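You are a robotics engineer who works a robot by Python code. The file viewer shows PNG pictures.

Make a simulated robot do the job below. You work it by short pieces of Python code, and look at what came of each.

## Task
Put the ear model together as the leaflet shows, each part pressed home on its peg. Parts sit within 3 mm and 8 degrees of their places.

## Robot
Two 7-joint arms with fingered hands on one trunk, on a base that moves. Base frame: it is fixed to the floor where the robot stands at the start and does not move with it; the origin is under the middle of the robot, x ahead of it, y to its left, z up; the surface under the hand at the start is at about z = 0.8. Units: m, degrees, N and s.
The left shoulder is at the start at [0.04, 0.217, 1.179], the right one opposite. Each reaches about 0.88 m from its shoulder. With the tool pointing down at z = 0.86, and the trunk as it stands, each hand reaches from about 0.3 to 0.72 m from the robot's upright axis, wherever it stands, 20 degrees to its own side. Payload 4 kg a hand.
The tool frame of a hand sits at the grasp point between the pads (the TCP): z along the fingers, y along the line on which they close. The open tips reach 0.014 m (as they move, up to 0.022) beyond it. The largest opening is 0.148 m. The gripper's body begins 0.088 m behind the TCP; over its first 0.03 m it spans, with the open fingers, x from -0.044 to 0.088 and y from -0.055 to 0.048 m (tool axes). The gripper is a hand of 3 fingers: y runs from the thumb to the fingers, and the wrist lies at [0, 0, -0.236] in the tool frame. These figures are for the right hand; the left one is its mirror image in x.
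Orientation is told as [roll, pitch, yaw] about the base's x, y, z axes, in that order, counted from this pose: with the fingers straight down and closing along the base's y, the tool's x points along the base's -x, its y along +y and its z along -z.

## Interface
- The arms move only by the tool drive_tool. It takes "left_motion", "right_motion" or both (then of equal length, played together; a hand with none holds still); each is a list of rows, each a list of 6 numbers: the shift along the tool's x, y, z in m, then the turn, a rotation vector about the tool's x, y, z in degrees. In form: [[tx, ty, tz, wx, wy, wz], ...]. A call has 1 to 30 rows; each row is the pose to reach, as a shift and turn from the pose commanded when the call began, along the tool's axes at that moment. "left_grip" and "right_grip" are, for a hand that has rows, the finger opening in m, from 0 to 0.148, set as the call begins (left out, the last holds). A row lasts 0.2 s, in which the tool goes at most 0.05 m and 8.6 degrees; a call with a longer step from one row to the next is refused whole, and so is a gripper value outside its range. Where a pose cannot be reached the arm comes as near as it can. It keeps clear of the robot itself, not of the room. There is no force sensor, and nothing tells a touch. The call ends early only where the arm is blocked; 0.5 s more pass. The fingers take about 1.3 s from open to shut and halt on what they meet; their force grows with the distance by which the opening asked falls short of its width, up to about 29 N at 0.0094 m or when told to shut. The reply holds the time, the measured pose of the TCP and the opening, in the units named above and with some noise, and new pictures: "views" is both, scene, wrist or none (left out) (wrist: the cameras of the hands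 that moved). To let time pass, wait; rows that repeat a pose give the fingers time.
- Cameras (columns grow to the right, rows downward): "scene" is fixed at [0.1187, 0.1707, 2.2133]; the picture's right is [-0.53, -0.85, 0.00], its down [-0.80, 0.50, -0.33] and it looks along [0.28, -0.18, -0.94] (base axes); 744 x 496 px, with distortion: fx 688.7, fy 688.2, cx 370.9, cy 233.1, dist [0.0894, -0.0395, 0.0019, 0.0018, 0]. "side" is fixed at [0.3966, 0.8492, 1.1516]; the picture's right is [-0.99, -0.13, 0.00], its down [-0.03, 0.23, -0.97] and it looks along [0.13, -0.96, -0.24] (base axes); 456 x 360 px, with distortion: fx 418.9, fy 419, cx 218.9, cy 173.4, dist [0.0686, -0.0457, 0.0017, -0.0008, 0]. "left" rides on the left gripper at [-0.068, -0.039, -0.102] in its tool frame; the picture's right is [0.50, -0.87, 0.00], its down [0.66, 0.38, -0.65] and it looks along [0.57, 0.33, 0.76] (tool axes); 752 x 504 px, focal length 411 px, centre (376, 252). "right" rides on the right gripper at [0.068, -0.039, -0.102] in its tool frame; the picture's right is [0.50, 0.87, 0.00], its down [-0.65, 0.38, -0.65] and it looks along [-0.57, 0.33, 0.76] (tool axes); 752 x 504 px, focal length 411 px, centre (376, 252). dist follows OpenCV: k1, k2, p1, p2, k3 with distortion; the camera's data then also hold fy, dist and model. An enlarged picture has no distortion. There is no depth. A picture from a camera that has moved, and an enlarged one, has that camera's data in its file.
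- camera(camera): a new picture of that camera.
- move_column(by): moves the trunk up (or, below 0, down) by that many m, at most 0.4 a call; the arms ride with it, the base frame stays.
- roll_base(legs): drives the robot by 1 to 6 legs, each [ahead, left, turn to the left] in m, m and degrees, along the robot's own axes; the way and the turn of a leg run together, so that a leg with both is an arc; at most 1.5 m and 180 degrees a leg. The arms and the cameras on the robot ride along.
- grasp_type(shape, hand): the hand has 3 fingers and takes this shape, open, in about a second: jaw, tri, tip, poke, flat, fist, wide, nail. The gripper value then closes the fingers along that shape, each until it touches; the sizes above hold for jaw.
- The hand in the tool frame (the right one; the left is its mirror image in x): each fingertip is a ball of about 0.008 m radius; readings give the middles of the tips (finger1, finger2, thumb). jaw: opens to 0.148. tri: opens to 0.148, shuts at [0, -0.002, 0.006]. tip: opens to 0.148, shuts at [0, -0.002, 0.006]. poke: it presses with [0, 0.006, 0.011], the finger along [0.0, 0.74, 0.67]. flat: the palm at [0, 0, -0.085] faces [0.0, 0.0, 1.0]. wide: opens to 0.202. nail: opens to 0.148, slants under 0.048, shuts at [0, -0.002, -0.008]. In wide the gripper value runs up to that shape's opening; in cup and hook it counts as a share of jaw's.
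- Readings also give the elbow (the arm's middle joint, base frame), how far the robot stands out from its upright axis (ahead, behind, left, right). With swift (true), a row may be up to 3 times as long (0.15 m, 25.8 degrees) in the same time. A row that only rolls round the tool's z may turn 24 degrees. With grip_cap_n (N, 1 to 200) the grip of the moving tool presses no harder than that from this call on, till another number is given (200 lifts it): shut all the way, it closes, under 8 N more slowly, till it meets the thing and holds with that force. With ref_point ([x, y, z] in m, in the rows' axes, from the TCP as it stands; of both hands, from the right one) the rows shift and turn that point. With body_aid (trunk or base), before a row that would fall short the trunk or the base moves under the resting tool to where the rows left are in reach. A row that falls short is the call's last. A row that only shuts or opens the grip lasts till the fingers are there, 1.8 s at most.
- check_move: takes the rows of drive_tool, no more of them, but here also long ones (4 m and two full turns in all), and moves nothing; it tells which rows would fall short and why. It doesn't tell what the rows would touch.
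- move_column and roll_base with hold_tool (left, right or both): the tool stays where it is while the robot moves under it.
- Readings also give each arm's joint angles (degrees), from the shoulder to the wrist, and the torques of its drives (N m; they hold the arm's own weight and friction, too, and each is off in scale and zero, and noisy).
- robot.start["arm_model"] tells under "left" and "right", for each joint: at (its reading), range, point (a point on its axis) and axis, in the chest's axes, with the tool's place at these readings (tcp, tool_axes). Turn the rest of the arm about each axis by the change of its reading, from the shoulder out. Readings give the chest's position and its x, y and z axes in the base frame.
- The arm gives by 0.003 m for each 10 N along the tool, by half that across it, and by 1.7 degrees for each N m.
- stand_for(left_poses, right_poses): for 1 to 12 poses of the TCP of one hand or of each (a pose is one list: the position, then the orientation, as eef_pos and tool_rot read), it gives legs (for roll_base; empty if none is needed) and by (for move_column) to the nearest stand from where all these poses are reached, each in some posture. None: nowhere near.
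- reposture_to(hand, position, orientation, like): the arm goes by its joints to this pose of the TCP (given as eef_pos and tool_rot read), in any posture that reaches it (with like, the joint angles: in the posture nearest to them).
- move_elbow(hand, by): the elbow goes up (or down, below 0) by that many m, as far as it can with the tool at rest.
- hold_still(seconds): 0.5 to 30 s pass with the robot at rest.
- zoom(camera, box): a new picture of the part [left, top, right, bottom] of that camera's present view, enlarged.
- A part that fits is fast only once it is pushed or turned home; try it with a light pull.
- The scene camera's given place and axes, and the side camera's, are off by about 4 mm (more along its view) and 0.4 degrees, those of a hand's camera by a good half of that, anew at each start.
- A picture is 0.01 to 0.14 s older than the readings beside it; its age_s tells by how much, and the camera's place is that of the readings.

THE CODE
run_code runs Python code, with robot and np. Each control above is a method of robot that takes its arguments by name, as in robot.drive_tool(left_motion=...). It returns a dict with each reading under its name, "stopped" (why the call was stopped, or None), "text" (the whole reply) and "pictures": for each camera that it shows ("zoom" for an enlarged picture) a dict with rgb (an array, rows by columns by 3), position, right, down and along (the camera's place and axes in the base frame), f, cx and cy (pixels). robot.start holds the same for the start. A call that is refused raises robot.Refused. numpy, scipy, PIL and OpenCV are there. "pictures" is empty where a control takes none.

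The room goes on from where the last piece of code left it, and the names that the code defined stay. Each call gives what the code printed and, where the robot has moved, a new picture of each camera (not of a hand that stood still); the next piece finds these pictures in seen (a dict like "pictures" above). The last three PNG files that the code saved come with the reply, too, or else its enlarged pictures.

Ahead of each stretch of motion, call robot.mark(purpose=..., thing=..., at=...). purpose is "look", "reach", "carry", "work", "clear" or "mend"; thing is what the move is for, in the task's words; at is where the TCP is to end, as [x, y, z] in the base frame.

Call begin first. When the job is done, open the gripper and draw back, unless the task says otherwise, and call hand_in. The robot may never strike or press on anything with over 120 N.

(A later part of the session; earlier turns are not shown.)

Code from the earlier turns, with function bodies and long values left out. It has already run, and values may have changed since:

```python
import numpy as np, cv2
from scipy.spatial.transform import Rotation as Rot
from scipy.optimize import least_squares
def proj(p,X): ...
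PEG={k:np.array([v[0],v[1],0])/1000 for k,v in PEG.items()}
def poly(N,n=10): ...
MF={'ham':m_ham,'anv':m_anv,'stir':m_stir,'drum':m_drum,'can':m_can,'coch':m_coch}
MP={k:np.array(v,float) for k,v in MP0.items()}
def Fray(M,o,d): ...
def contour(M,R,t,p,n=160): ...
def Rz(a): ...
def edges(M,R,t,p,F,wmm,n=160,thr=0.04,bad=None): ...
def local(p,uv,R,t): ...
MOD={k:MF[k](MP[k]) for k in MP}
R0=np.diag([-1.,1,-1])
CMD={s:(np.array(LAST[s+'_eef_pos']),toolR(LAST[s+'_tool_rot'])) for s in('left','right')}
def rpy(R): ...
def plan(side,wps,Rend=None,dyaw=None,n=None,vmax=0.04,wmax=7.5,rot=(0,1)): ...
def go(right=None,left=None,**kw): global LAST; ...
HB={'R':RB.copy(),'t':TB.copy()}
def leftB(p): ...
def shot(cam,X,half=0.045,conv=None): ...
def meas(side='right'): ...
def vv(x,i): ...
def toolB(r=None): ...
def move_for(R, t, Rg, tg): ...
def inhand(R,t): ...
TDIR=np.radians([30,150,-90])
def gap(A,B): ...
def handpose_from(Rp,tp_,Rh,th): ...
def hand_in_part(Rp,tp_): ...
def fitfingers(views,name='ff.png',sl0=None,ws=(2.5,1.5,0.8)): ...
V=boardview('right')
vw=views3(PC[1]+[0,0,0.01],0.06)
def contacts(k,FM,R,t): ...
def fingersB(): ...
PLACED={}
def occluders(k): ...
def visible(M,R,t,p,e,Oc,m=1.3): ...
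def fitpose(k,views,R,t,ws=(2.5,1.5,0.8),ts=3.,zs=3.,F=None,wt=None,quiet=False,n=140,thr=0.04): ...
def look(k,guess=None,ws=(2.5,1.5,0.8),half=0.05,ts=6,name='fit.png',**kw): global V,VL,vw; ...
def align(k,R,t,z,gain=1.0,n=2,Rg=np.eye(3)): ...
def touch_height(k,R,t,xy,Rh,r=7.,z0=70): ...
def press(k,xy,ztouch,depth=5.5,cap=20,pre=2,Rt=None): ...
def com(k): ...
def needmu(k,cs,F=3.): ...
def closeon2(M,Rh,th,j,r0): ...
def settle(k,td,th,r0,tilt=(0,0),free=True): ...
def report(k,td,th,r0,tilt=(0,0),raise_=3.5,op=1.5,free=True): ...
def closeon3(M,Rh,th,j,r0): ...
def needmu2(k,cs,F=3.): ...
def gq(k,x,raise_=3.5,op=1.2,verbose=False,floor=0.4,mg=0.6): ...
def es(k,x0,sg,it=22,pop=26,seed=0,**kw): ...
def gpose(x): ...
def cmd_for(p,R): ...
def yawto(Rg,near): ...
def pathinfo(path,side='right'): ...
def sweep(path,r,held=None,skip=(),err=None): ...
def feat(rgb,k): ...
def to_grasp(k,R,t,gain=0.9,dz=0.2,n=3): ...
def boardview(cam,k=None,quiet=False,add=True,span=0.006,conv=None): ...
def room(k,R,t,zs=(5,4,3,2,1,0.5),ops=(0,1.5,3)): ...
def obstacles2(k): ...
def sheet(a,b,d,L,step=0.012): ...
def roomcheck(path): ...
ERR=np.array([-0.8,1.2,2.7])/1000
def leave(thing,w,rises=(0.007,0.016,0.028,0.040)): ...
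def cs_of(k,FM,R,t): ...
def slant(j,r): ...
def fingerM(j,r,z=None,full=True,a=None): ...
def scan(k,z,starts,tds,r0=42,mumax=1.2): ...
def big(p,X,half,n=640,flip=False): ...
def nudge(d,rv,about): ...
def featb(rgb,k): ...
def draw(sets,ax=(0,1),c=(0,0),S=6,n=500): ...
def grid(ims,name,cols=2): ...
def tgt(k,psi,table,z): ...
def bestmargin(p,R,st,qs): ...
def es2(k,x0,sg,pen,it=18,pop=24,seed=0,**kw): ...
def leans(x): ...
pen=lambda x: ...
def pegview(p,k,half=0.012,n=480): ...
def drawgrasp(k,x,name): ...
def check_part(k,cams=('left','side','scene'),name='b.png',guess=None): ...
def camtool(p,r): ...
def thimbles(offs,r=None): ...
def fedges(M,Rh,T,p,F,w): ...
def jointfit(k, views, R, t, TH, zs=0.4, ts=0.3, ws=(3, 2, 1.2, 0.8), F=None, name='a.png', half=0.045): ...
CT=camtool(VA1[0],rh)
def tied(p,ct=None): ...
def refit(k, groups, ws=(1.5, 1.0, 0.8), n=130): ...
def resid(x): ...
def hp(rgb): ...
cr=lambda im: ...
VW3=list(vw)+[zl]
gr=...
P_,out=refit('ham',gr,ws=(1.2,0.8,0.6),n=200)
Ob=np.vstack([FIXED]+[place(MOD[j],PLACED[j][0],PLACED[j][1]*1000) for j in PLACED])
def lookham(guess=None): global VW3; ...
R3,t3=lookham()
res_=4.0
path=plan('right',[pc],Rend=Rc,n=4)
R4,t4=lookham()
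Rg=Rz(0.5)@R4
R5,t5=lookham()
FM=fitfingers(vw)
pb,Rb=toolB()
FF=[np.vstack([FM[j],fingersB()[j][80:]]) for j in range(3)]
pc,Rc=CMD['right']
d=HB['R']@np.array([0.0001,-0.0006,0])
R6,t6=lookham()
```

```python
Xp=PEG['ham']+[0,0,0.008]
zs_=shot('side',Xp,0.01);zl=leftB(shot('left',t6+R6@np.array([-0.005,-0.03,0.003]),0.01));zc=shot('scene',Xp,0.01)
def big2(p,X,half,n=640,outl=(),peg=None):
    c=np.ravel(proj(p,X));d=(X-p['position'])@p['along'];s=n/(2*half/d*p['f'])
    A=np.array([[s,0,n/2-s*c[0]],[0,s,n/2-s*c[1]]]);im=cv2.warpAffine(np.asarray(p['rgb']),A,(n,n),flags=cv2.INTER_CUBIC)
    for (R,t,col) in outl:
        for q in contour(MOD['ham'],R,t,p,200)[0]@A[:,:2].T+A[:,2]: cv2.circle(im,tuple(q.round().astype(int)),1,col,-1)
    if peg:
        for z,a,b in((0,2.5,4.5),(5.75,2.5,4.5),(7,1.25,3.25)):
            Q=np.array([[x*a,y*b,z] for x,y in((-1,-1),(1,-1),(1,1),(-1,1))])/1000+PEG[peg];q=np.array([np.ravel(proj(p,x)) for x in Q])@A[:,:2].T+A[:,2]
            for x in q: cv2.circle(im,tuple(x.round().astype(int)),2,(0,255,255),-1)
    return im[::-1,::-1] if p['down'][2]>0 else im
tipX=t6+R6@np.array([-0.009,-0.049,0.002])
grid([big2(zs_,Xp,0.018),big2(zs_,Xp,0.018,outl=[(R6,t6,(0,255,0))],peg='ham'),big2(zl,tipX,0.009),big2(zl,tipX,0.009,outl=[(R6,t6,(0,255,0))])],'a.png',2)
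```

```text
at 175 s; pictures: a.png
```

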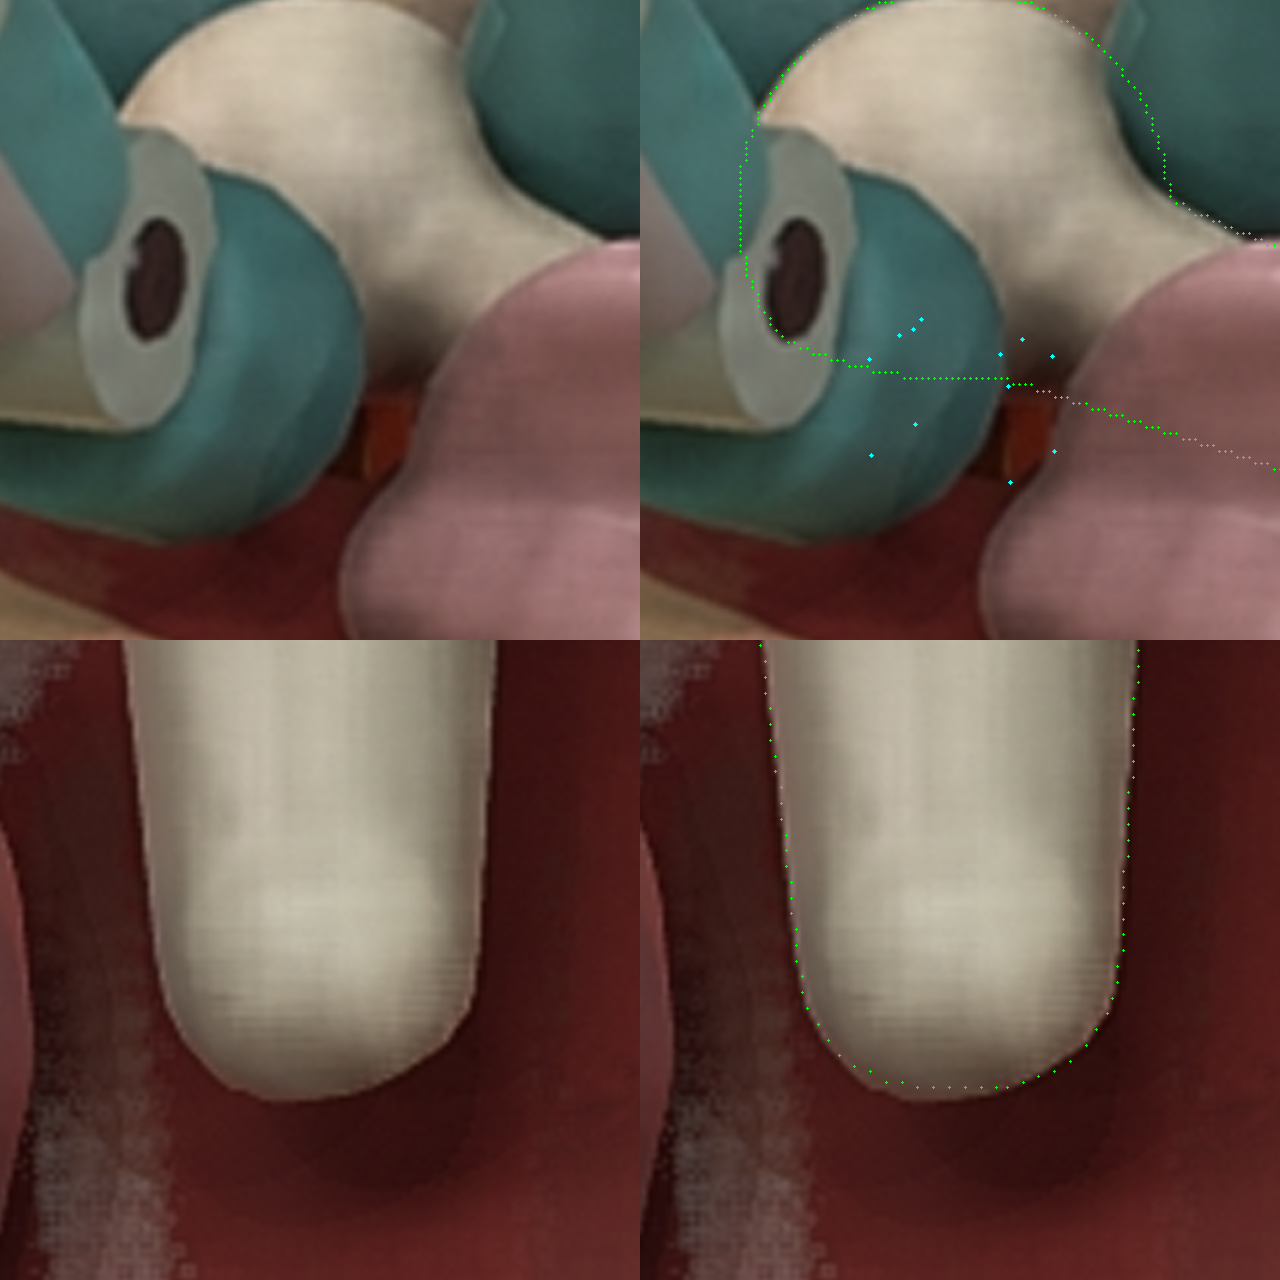

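```python
zl_old=gr[0]['views'][3]
def tiproll(p,R,t,name=None):
    # fit only the handle's last 8 mm: shift, roll about the handle, with tip height and radius given
    Fimg=np.log(cv2.GaussianBlur(np.asarray(p['rgb'],np.float32),(0,0),0.7)[...,1]+12)
    ax=np.array([9.01,49.07,0]);ax/=np.linalg.norm(ax);c=np.array([-9.01,-49.07,2.37])/1000
    M0=MOD['ham'][-10:];out=[]
    e=edges(M0,R,t,p,Fimg,1.0,260,0.03);o,d=local(p,e,R,t);tt=((c*1000-o)*d).sum(1);hit=o+d*tt[:,None]
    e=e[(hit[:,2]<c[2]*1000+2.5)&(np.linalg.norm(hit-c*1000,axis=1)<6.5)]
    def pose(x):
        Rn=R@Rot.from_rotvec(np.radians(x[2])*ax).as_matrix();return Rn,t+R@c-Rn@c+(x[0]*p['right']+x[1]*p['down'])/1000
    def f(x):
        M=M0+[0,0,x[3],x[4]];Rn,tn=pose(x);r=Fray(M,*local(p,e,Rn,tn));return np.r_[r/0.06/(1+(r/0.1)**2)**.3,x[3]/0.15,x[4]/0.1]
    best=None
    for r0 in (-20,0,20):
        jac=lambda x:np.stack([(f(x+np.eye(5)[i]*h)-f(x-np.eye(5)[i]*h))/2/h for i,h in enumerate((.02,.02,.5,.02,.02))],1)
        s=least_squares(f,[0,0,r0,0,0],jac=jac,x_scale=[.1,.1,3,.1,.1],max_nfev=25)
        if best is None or s.cost<best.cost: best=s
    x=best.x;Rn,tn=pose(x);print('n',len(e),'x',x.round(2),'cost',round(best.cost,1),'rotvec',np.degrees(Rot.from_matrix(Rn).as_rotvec()).round(1))
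    im=np.asarray(p['rgb']).copy();X=t+R@c;a=big2(p,X,0.008,500);b=big2(p,X,0.008,500,outl=[(Rn,tn,(0,255,0))])
    return Rn,tn,[a,b]
o1=tiproll(zl_old,*out[0][:2]);o2=tiproll(zl,R6,t6)
grid(o1[2]+o2[2],'a.png',2)
```

```text
n 125 x [ -0.03  -0.16 -18.94   0.14  -0.07] cost 19.7 rotvec [ 1.  -1.8  0.5]
n 124 x [ -0.04  -0.28 -14.88   0.26  -0.  ] cost 16.8 rotvec [ -0.3 -11.4  -1.5]
at 175 s; pictures: a.png
```

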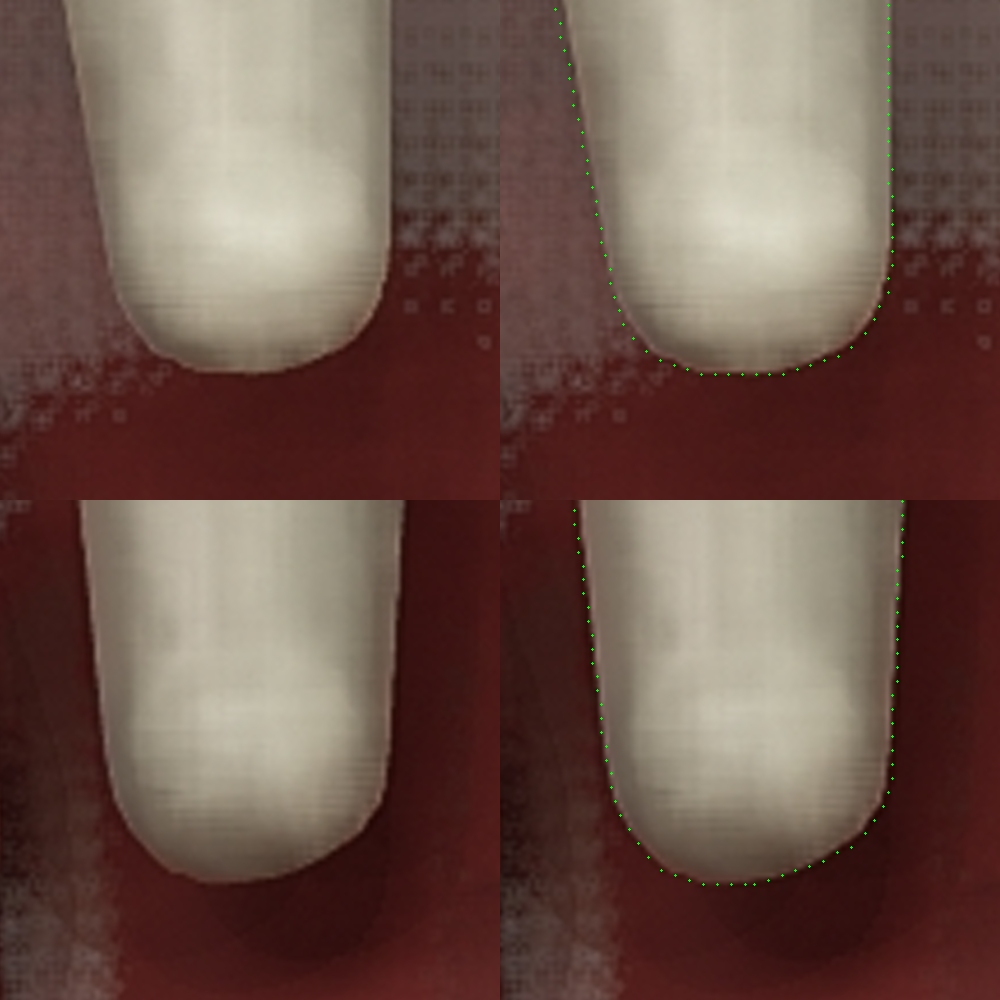

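```python
def m_ham2(p): return np.vstack([[0,0,p[0],p[1]],poly([[p[8],0,p[2],p[3]],[p[4]/2+p[9],p[5]/2,p[10],p[11]],p[4:8]],20)])
pp=MP['ham'][:8];MF['ham']=m_ham2;MP['ham']=np.r_[pp,-0.5,-0.25,(pp[2]+pp[6])/2,(pp[3]+pp[7])/2];print(MF['ham'](MP['ham']).shape)
hc=np.array([0,0,0.00626])
def relevel(Rn,R,t): return Rn,t+(R-Rn)@hc
Ro,to=relevel(Rot.from_rotvec(np.radians([1.2,-1.8,0.5])).as_matrix(),*out[0][:2])
Rn,tn=relevel(Rot.from_rotvec(np.radians([-0.3,-11.4,-1.5])).as_matrix(),R6,t6)
VW6=list(VW3)+[zl]
gr2=[dict(gr[0],R=Ro,t=to),dict(views=VW6,R=Rn,t=tn,flat=False,F=featb,Oc=occluders('ham'),off=[0.1,0.1,0.2,0.1,0.1]),gr[1]]
P2,out2=refit('ham',gr2,ws=(1.0,0.7,0.6),n=200)
```

```text
(41, 4)
par [  6.4   12.07   4.7    7.4   -8.96 -49.05   2.52   4.52   0.04  -0.23   3.26   5.81] 
change [ 0.14 -0.03  0.4   0.16  0.04  0.02  0.15  0.01  0.54  0.02 -0.08 -0.07] leaf [-0.74 -0.03  0.11]
[(173, 0.04), (133, 0.04), (161, 0.08), (126, 0.03), (178, 0.03), (141, 0.04), (101, 0.06), (132, 0.04), (132, 0.04), (261, 0.05), (291, 0.07), (207, 0.05), (220, 0.07)]
[ 0.13 40.13 15.75] [ 1.62  2.72 -0.43] [[0.01, -0.0], [0.01, 0.02], [-0.02, -0.01], [-0.02, -0.01]]
[ 1.05 40.39  8.29] [  0.02 -10.98  -2.51] [[0.07, -0.01], [-0.01, 0.03], [0.01, 0.04], [-0.03, 0.01], [-0.03, 0.01]]
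[183.3  163.21 -19.4 ] [   0.     0.  -115.9] [[0.39, 0.35], [-0.1, -0.09], [0.02, 0.11], [0.0, 0.0]]
at 175 s; pictures: none, as the robot has not moved
```

```python
MP['ham']=P2;MOD['ham']=MF['ham'](P2);R6,t6=out2[1][:2];IH=inhand(R6,t6)
Rg=Rot.from_rotvec(np.radians([0.3,-0.8,-0.7])).as_matrix()
pc,Rc=move_for(R6,t6,Rg,PEG['ham']+[0,0,0.0105]);pc=pc+[0,0,0.0035];p0,R_=CMD['right'];print((pc-p0)*1000,rpy(Rc))
robot.mark(purpose='mend',thing='hammer',at=(pc+ERR).tolist())
path=plan('right',[np.r_[p0[:2],pc[2]],pc],Rend=Rc,n=4,rot=(0.25,1));pathinfo(path)
print(np.round([(p-p0)*1000 for p,_ in path],1))
path[0]=(np.r_[p0[:2],p0[2]+0.004],R_);path[1]=(np.r_[path[1][0][:2],max(path[1][0][2],p0[2]+0.0055)],path[1][1])
r=go(path)
def lookham(guess=None):
    global VW3,zl
    R,t=look('ham',guess=guess,F=featb,ws=(2.5,1.5,0.8),half=0.055,ts=3)
    zl=leftB(shot('left',t+R@np.array([-0.005,-0.03,0.003]),0.02));VW3=list(vw)+[zl]
    R,t,E=fitpose('ham',VW3,R,t,ws=(0.8,0.6),ts=8,F=featb,n=240);print('off peg',((t-PEG['ham'])*1000).round(2))
    o=tiproll(zl,R,t);Rn,tn=relevel(o[0],R,t);print('by tip: off peg',((tn-PEG['ham'])*1000).round(2));grid(o[2],'a.png',2);return R,t
R7,t7=lookham()
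```

```text
[-0.956  -0.97    6.0612] [ -3.3455  -1.5788 -72.2211]
max step mm 2.1 deg 4.4
[[-0.  -0.   1.2]
 [-0.1 -0.1  3.3]
 [-0.4 -0.4  5.3]
 [-1.  -1.   6.1]]
t 177.9 stopped None chest z 1.1806
right pos [0.5601 0.0587 0.8495] rot [-3.4, -1.7, -72.3] -cmd mm [-0.2  3.3  4.3] w 0.016 q [90.4, 4.1, -113.2, 57.9, -100.6, 87.8, -148.2] tau [22.7, 0.07, 5.26, -1.71, 0.04, -0.01, -0.03] elbow [0.4734, -0.1815, 1.1721]
   tips r [17.1 16.4 14.3] z [5.8 5.5 6.2] dir [ 31.4 144.7 -91.6]
ham pos mm [-1.81 40.01 11.19] rpy [-2.69 -0.9   1.28] change [-0.24  0.34 -1.84 -2.68 -0.19  2.02] sd [0.23 0.11 0.09 0.41 2.15 0.19] n/med [(126, 0.04), (84, 0.05), (82, 0.07)]
off peg mm [-1.51  0.01 11.19] in hand [-0.16  1.12 16.4 ] turn in hand [ 2.2  1.3 -2.2] dots 27
ham pos mm [-1.76 39.98 11.2 ] rpy [-2.82 -1.62  1.26] change [ 0.06 -0.03  0.01 -0.11 -0.71 -0.02] sd [0.17 0.08 0.05 0.29 1.73 0.1 ] n/med [(252, 0.04), (250, 0.05), (164, 0.07), (169, 0.04)]
off peg [-1.46 -0.02 11.2 ]
n 122 x [ 0.01 -0.15 -2.81  0.15  0.  ] cost 12.6 rotvec [-3.3 -4.4  1.3]
by tip: off peg [-1.15 -0.07 11.22]
at 178 s; pictures: scene, right, side, fit.png, a.png
```

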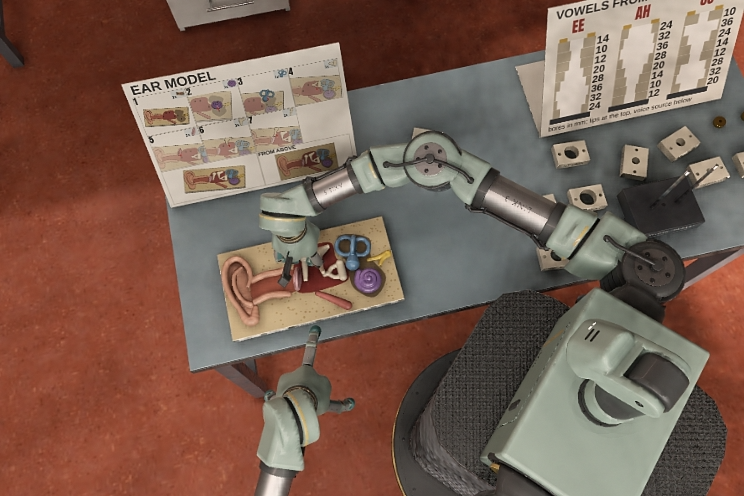

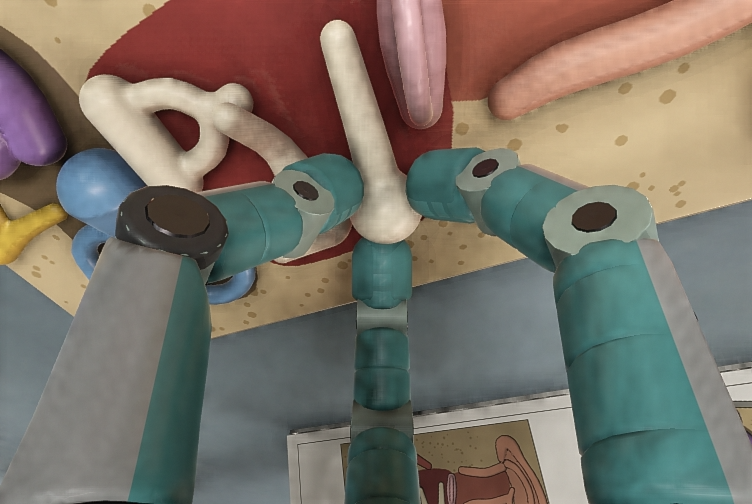

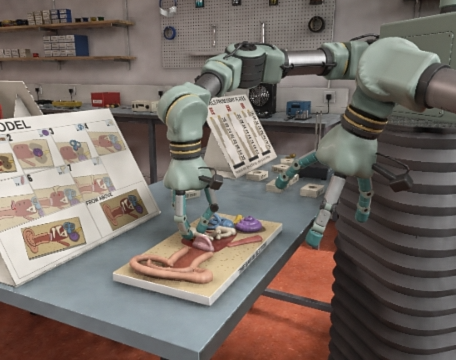

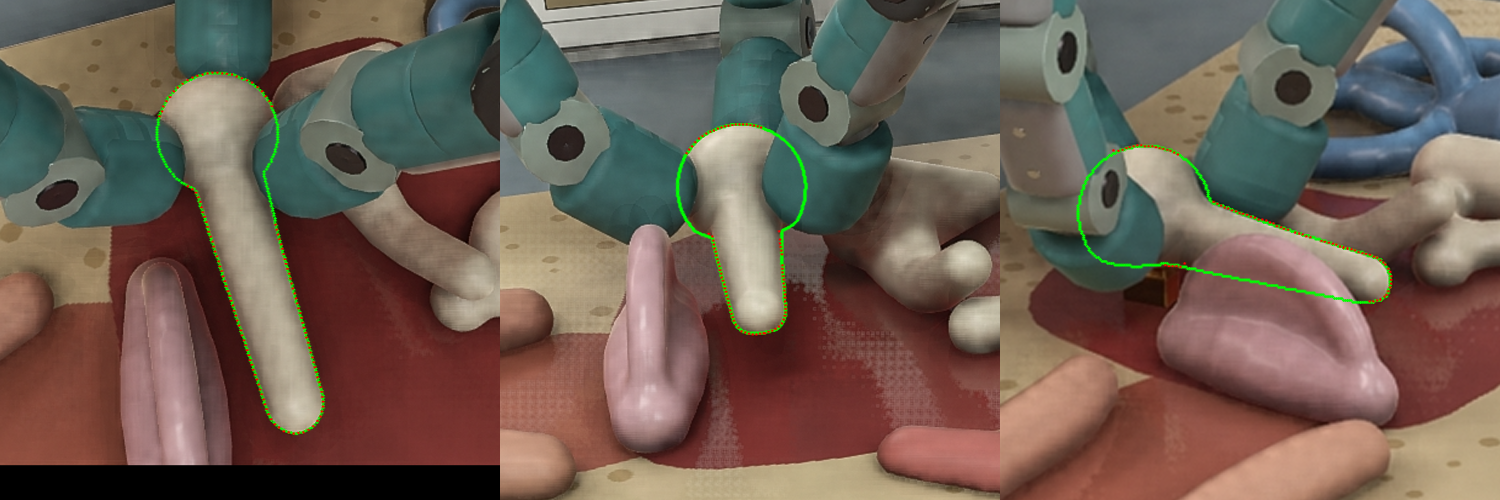

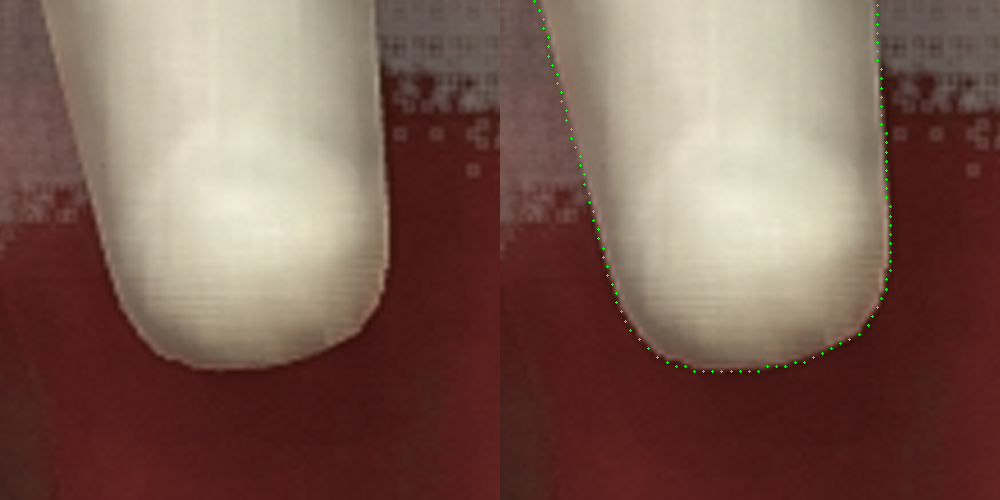

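```python
R7,t7=relevel(Rot.from_rotvec(np.radians([-3.1,-3.3,1.3])).as_matrix(),R7,t7);IH=inhand(R7,t7)
robot.mark(purpose='carry',thing='hammer',at=(meas()[0]-[0,0,0.007]).tolist())
r=align('ham',R7,t7,0.0092,gain=0.9,n=2,Rg=Rot.from_rotvec(np.radians([-0.3,-0.6,-0.3])).as_matrix())
R8,t8=lookham()
FM=fitfingers(vw)
pb,Rb=toolB();FF=[np.vstack([FM[j],fingersB()[j][80:]]) for j in range(3)]
for z in (6,5,4,3):
    row=[]
    for op in (0,2.5):
        F=[np.c_[f[:,:3]+op*(Rb@R0@[np.cos(np.pi-a),np.sin(np.pi-a),0])-t8*1000+PEG['ham']*1000+[0,0,z],f[:,3]] for f,a in zip(FF,TDIR)]
        row.append([round(float(gap(f,Ob)[0]),1) for f in F]+['floor',round(float(min((f[:,2]-f[:,3]).min() for f in F)),1)])
    print(z,row)
```

```text
step mm [-1.31 -1.56 -2.04]
t 179.0 stopped None chest z 1.1806
right pos [0.5584 0.0567 0.8458] rot [0.3, -1.0, -73.9] -cmd mm [-0.6  2.8  2.6] w 0.0152 q [91.0, 6.6, -113.0, 65.1, -104.0, 83.5, -139.2] tau [23.33, 1.33, 6.1, -1.12, -0.15, -0.07, 0.09] elbow [0.4812, -0.2006, 1.1771]
   tips r [17.1 17.1 14.3] z [5.8 5.9 6.2] dir [ 31.4 150.9 -91.6]
ham pos mm [ 0.3  39.91  8.74] rpy [-0.52  0.71 -1.9 ] change [ 0.2   0.2   1.21  0.    1.3  -1.69] sd [0.25 0.12 0.1  0.51 2.39 0.21] n/med [(129, 0.03), (93, 0.05), (45, 0.05)]
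off peg mm [ 0.6  -0.09  8.74] in hand [-0.62  0.99 15.2 ] turn in hand [-0.7  1.1  1.7] dots 29
ham pos mm [-0.02 39.99  8.75] rpy [ 0.19  4.37 -1.69] change [-0.33  0.09  0.02  0.82  3.63  0.18] sd [0.18 0.09 0.06 0.41 1.84 0.14] n/med [(259, 0.05), (278, 0.06), (91, 0.05), (189, 0.05)]
off peg [ 0.28 -0.01  8.75]
n 123 x [-0.01 -0.2  -4.66  0.22  0.02] cost 14.2 rotvec [-0.7 -0.2 -1.7]
by tip: off peg [ 0.78 -0.11  8.74]
finger 0 r 17.1 offset out,tan,up [-1.9  -0.07  0.93] slant 50.1 model 51.7 lowest z 9.5 [57, 40, 49]
finger 1 r 17.1 offset out,tan,up [ 0.12 -0.61  0.35] slant 50.9 model 47.8 lowest z 9.38 [38, 10, 11]
finger 2 r 14.3 offset out,tan,up [1.24 0.08 1.04] slant 31.6 model 36.5 lowest z 10.92 [51, 55, 40]
6 [[5.9, 1.3, 2.9, 'floor', 6.6], [5.5, 2.2, 2.3, 'floor', 6.7]]
5 [[5.4, 0.9, 2.2, 'floor', 5.6], [4.9, 1.8, 1.7, 'floor', 5.7]]
4 [[4.9, 0.5, 1.6, 'floor', 4.6], [4.4, 1.4, 1.0, 'floor', 4.7]]
3 [[4.4, 0.2, 1.0, 'floor', 3.6], [3.9, 1.1, 0.4, 'floor', 3.7]]
at 179 s; pictures: scene, right, side, fit.png, a.png, ff.png
```

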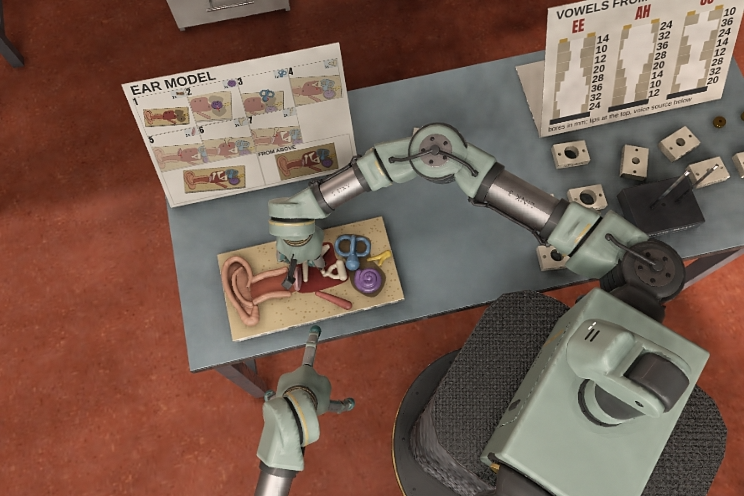

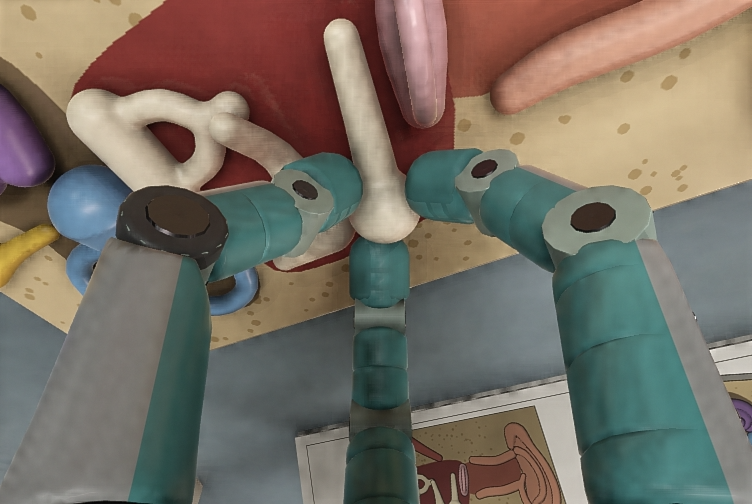

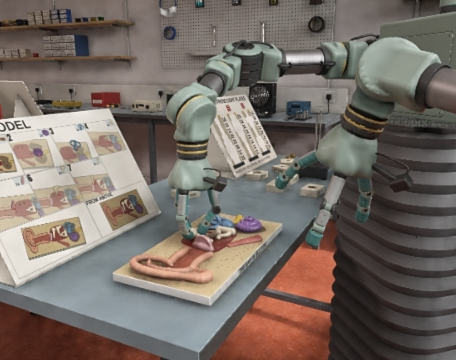

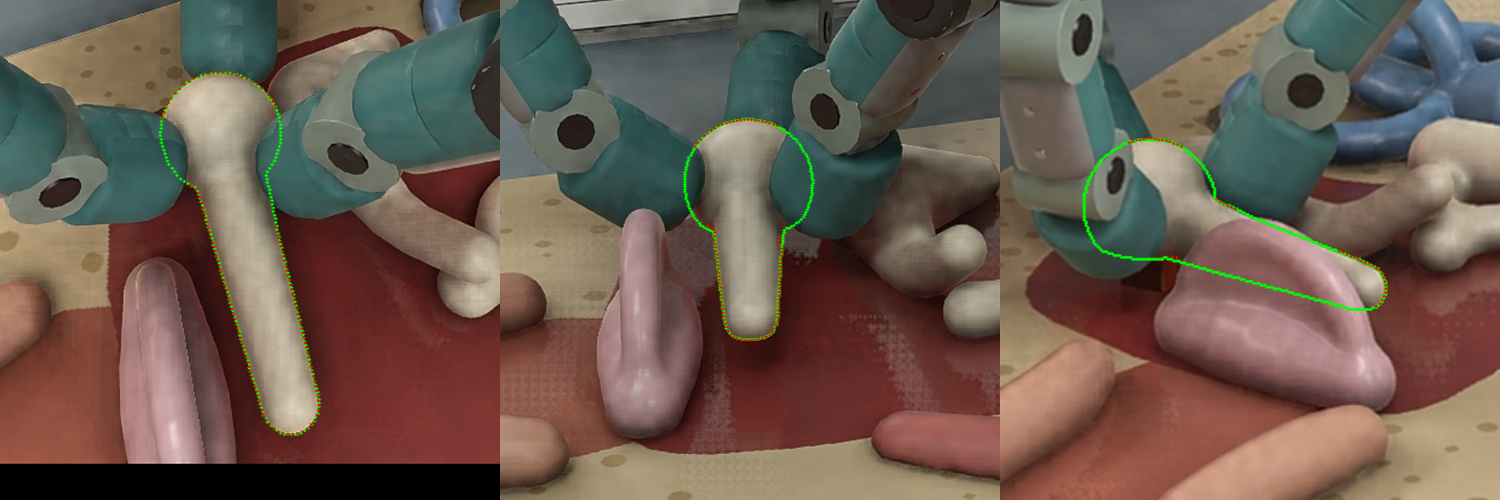

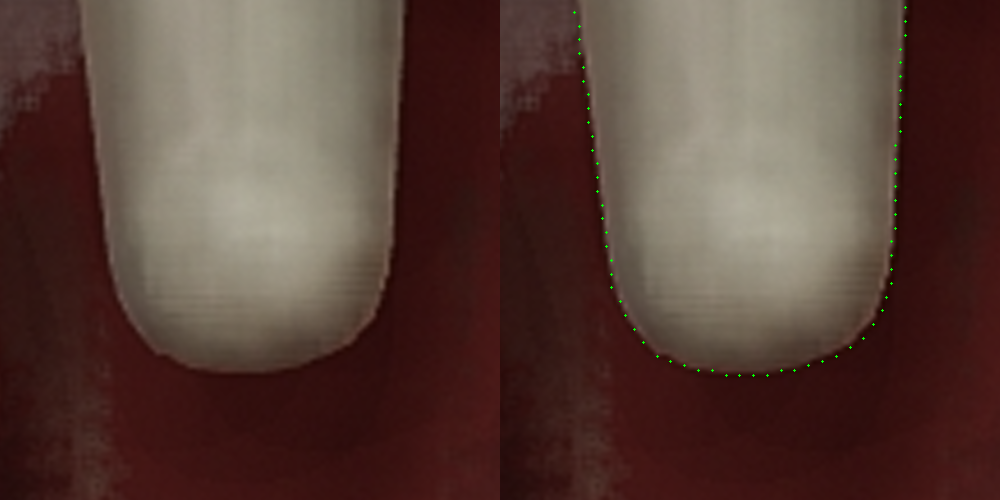

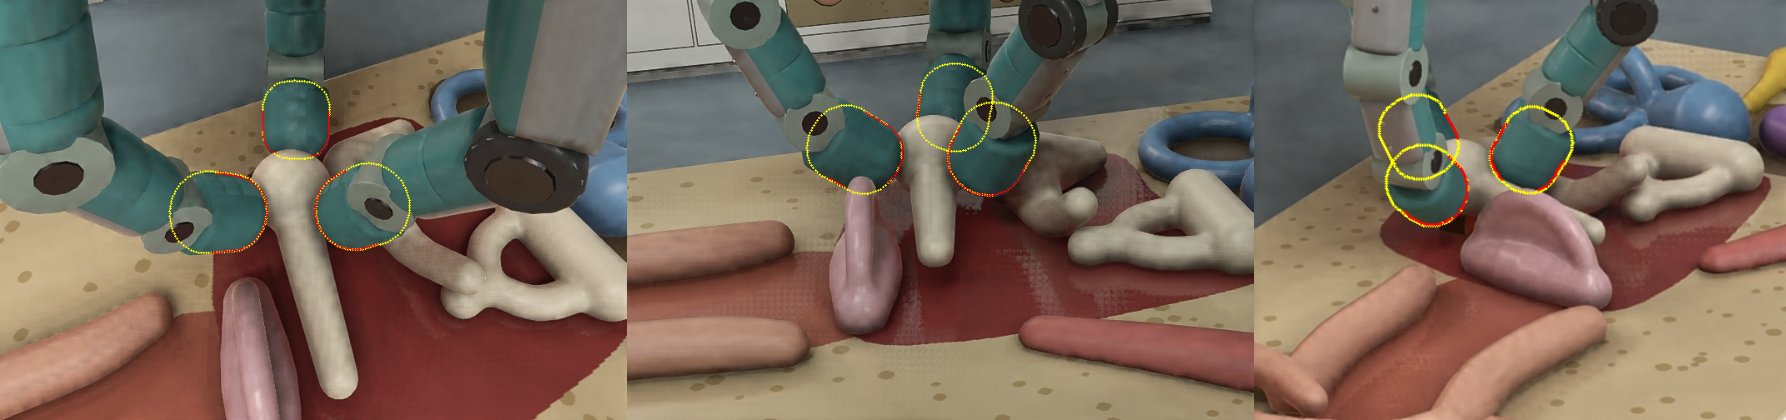

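```python
R8,t8=relevel(Rot.from_rotvec(np.radians([-0.6,0.2,-1.7])).as_matrix(),R8,t8);IH=inhand(R8,t8)
pc,Rc=move_for(R8,t8,Rz(1.0)@R8,PEG['ham']+[0.00015,-0.0001,0.0042]);p0=CMD['right'][0]
r=go([(np.r_[pc[:2],p0[2]-0.0006],Rc),(np.r_[pc[:2],p0[2]-0.0025],Rc),(pc,Rc)])
R9,t9=lookham()
```

```text
t 180.0 stopped None chest z 1.1806
right pos [0.5589 0.0578 0.8428] rot [0.3, -1.2, -72.8] -cmd mm [-0.2  3.4  4.2] w 0.0151 q [90.7, 6.3, -113.2, 64.7, -104.0, 83.2, -140.2] tau [21.77, -0.12, 5.57, -1.29, 0.05, -0.01, 0.01] elbow [0.479, -0.1966, 1.1728]
   tips r [17.1 17.1 14.3] z [5.8 5.9 6.2] dir [ 31.4 150.9 -91.6]
ham pos mm [-0.38 39.85  5.15] rpy [ 0.58  1.03 -1.12] change [ 0.38 -0.21 -0.59  1.08  0.99 -0.53] sd [0.25 0.13 0.11 0.51 2.41 0.22] n/med [(130, 0.04), (97, 0.06), (29, 0.05)]
off peg mm [-0.08 -0.15  5.15] in hand [-0.89  0.51 15.8 ] turn in hand [-1.4  0.2  0.6] dots 28
ham pos mm [-0.82 39.95  5.2 ] rpy [ 1.43  5.53 -0.74] change [-0.44  0.1   0.04  0.93  4.48  0.33] sd [0.18 0.09 0.06 0.39 1.86 0.16] n/med [(257, 0.04), (289, 0.06), (58, 0.05), (200, 0.05)]
off peg [-0.52 -0.05  5.2 ]
n 124 x [ 0.01 -0.21 -4.88  0.19 -0.  ] cost 15.5 rotvec [ 0.6  0.7 -0.8]
by tip: off peg [ 0.   -0.15  5.17]
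at 180 s; pictures: scene, right, side, fit.png, a.png
```

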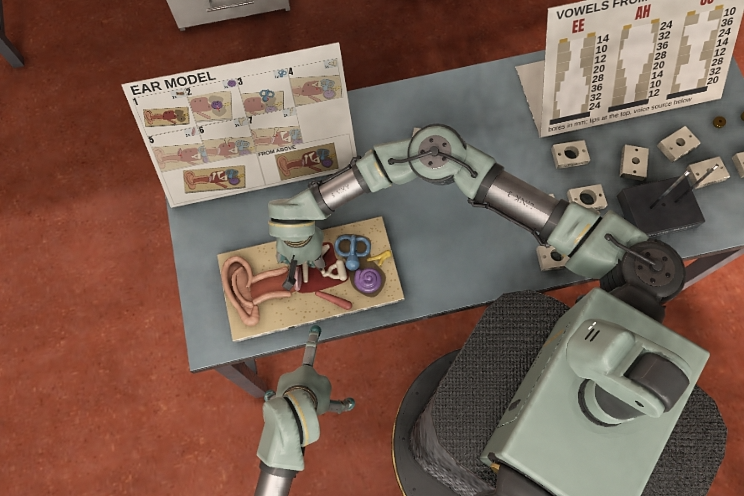

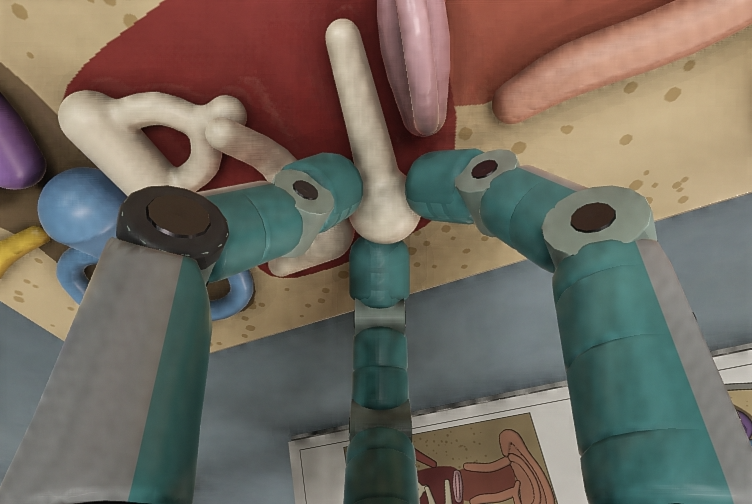

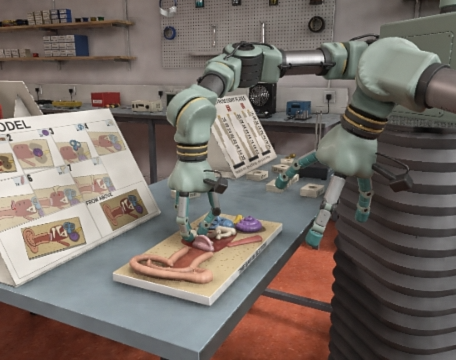

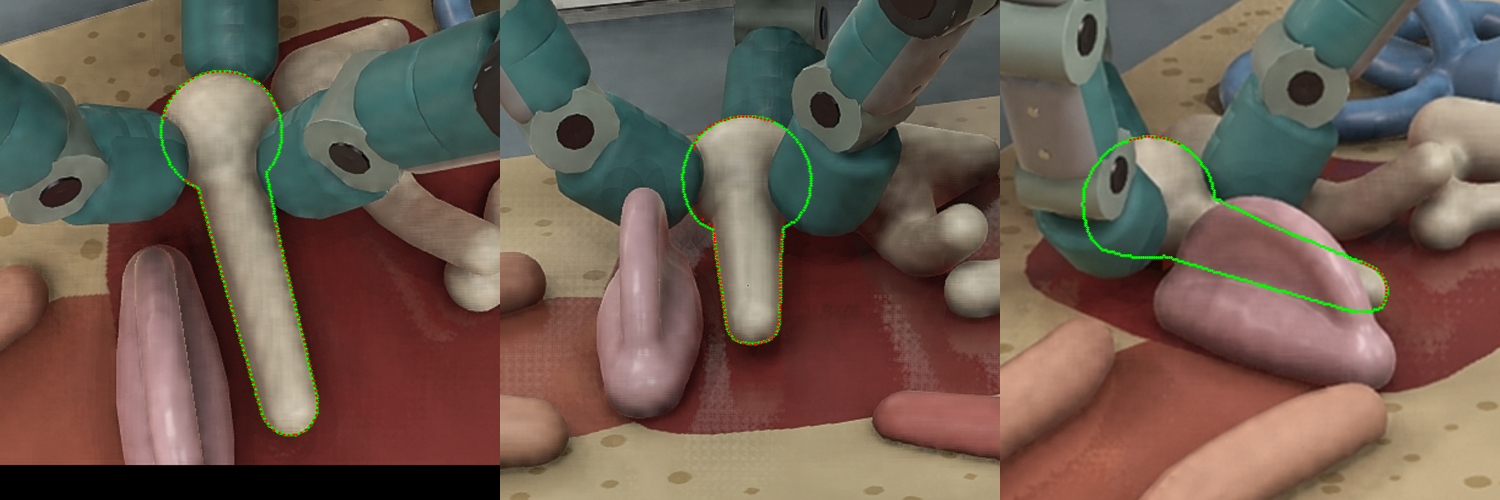

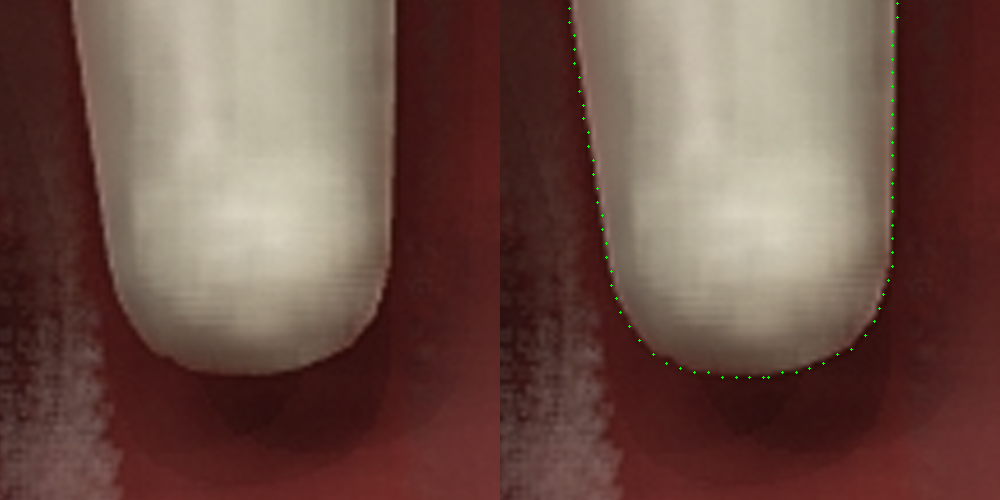

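```python
pc,Rc=CMD['right']
r=go([(pc-[0,0,0.001],Rc)])
r=go([CMD['right']],right_grip=0.0215)
R10,t10=lookham(guess=(np.eye(3),PEG['ham']+[0,0,0.0014]))
```

```text
t 180.6 stopped None chest z 1.1806
right pos [0.5584 0.056  0.8405] rot [0.3, -1.1, -72.8] -cmd mm [-0.7  1.6  2.9] w 0.0151 q [90.5, 6.2, -113.2, 64.6, -104.1, 83.1, -140.2] tau [21.78, 0.23, 6.19, -1.18, 0.04, -0.04, 0.02] elbow [0.4835, -0.1983, 1.1731]
   tips r [17.1 17.1 14.3] z [5.8 5.9 6.2] dir [ 31.4 150.9 -91.6]
t 181.7 stopped None chest z 1.1806
right pos [0.5581 0.056  0.8403] rot [0.3, -1.1, -72.8] -cmd mm [-1.   1.6  2.7] w 0.0206 q [90.5, 6.2, -113.2, 64.6, -104.0, 83.1, -140.2] tau [22.47, 1.09, 5.69, -1.51, -0.07, -0.02, 0.04] elbow [0.4835, -0.1983, 1.1731]
   tips r [18.4 19.3 18.8] z [5.9 6.  6.5] dir [ 28.9 151.2 -93.3]
ham pos mm [-0.64 40.24  0.61] rpy [ 0.3   1.63 -0.99] change [-0.34  0.24 -0.79  0.31  1.63 -0.99] sd [0.23 0.12 0.1  0.46 2.19 0.21] n/med [(148, 0.05), (104, 0.06), (25, 0.05)]
off peg mm [-0.34  0.24  0.61] in hand [ 0.59  2.27 17.81] turn in hand [-1.6  0.7  0.4] dots 30
ham pos mm [-1.08 40.33  0.64] rpy [ 1.14  6.32 -0.63] change [-0.44  0.1   0.02  0.91  4.68  0.3 ] sd [0.16 0.09 0.06 0.34 1.58 0.14] n/med [(294, 0.05), (310, 0.06), (48, 0.06), (214, 0.05)]
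off peg [-0.78  0.33  0.64]
n 122 x [ 0.05 -0.05  3.08  0.08 -0.02] cost 28.5 rotvec [ 1.8  9.3 -0.7]
by tip: off peg [-1.11  0.4   0.68]
at 182 s; pictures: scene, right, side, fit.png, a.png
```

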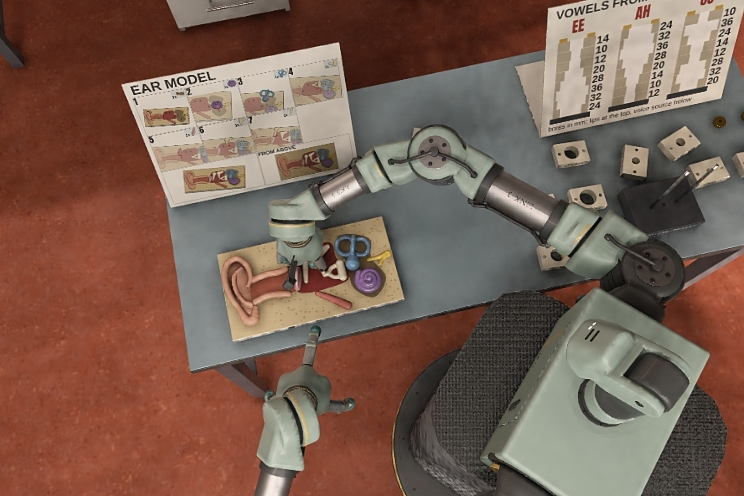

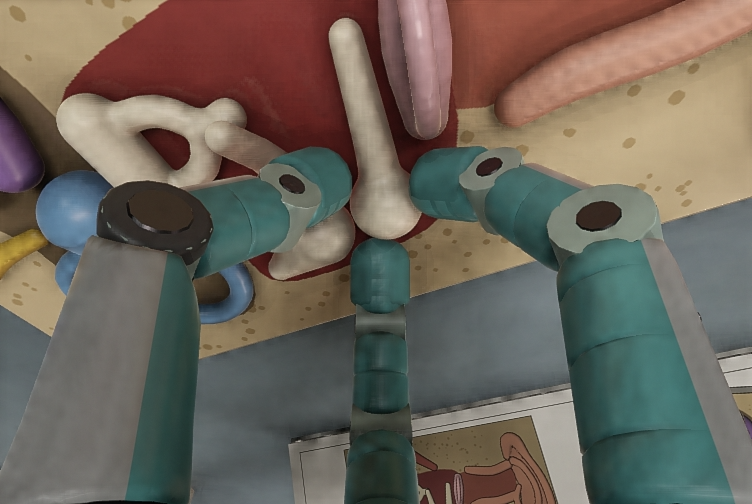

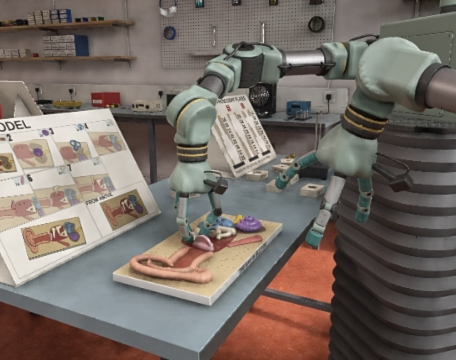

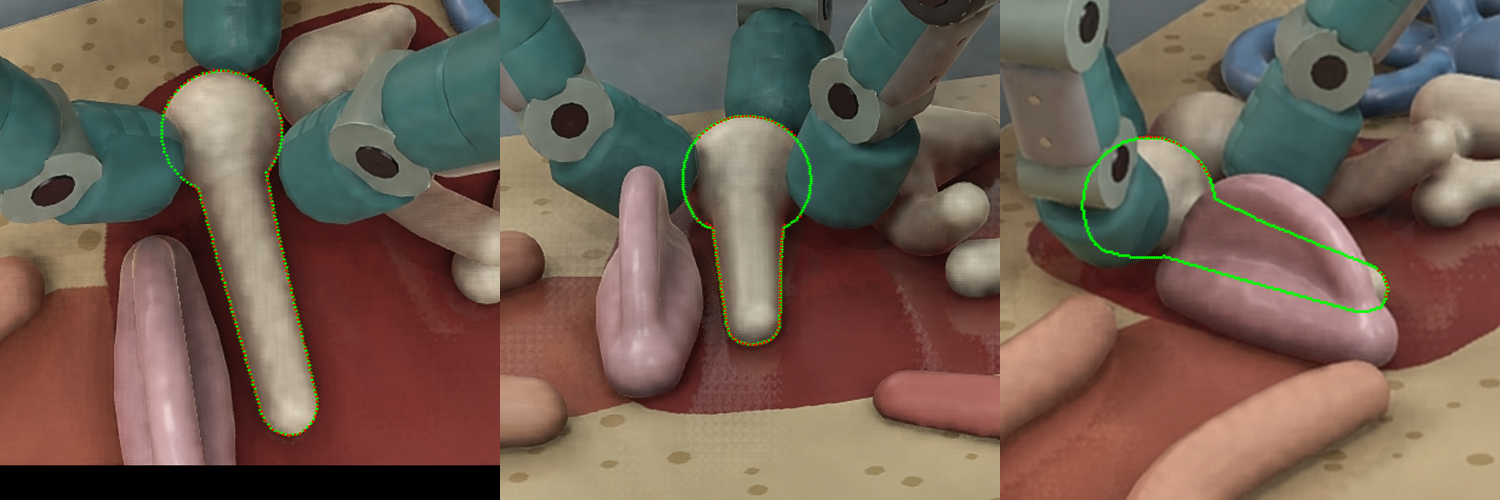

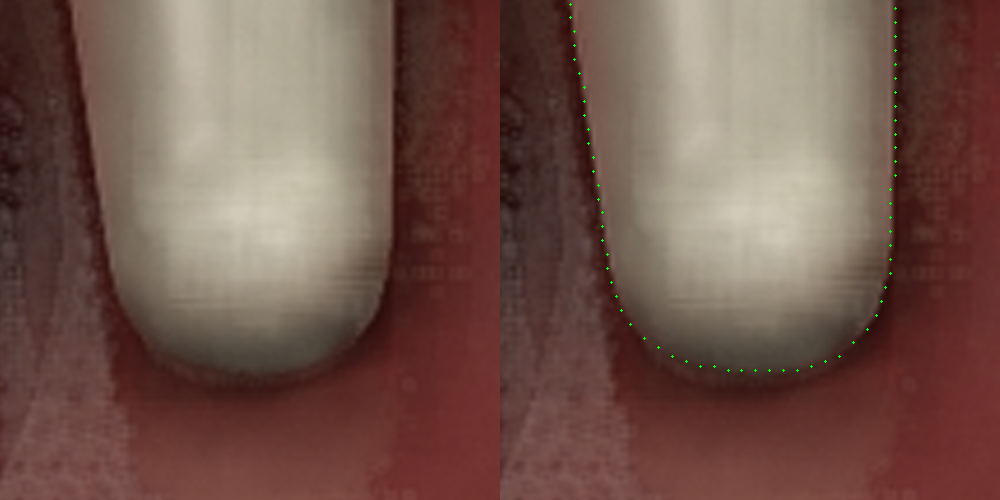

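```python
R10,t10=relevel(Rz(-1.0),R10,t10);PLACED['ham']=(R10,t10);print((t10-PEG['ham'])*1000)
pb,Rb=toolB();Rh=Rb@R0
for dxy in ((0,0),(1,0),(0,1),(-1,0),(0,-1),(1,-1)): print(dxy,touch_height('ham',R10,t10,PEG['ham'][:2]*1000+dxy,Rh))
ht=V['o']-V['R']@CT[1].T@CT[0];print('hand by camera',ht*1000,'by reading',pb*1000)
FM=fitfingers(vw);print('fingers centre',np.mean([f[:16,:3].mean(0) for f in FM],0).round(2))
```

```text
[-0.0953  0.2013  0.5975]
(0, 0) (np.float64(30.542133547400237), [np.float64(-0.8), np.float64(-0.0), np.float64(2.2)])
(1, 0) (np.float64(31.22357626868015), [np.float64(-0.8), np.float64(0.8), np.float64(3.0)])
(0, 1) (np.float64(30.672597165598724), [np.float64(-0.8), np.float64(0.6), np.float64(1.8)])
(-1, 0) (np.float64(29.84907480963673), [np.float64(-0.8), np.float64(-0.8), np.float64(1.3)])
(0, -1) (np.float64(30.364815408518286), [np.float64(-0.8), np.float64(-0.6), np.float64(2.5)])
(1, -1) (np.float64(31.04947239741814), [np.float64(-0.8), np.float64(0.2), np.float64(3.4)])
hand by camera [ 0.8766 38.1063 18.1667] by reading [ 0.9405 38.4644 18.4221]
finger 0 r 18.4 offset out,tan,up [-0.44 -0.3   1.5 ] slant 48.8 model 51.0 lowest z 4.5 [44, 41, 48]
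finger 1 r 19.3 offset out,tan,up [-0.51  0.59  0.03] slant 44.9 model 46.4 lowest z 4.03 [53, 15, 16]
finger 2 r 18.8 offset out,tan,up [ 0.1  -1.94  1.32] slant 28.6 model 33.3 lowest z 5.62 [53, 54, 32]
fingers centre [ 1.02 38.44 14.1 ]
at 182 s; pictures: ff.png
```

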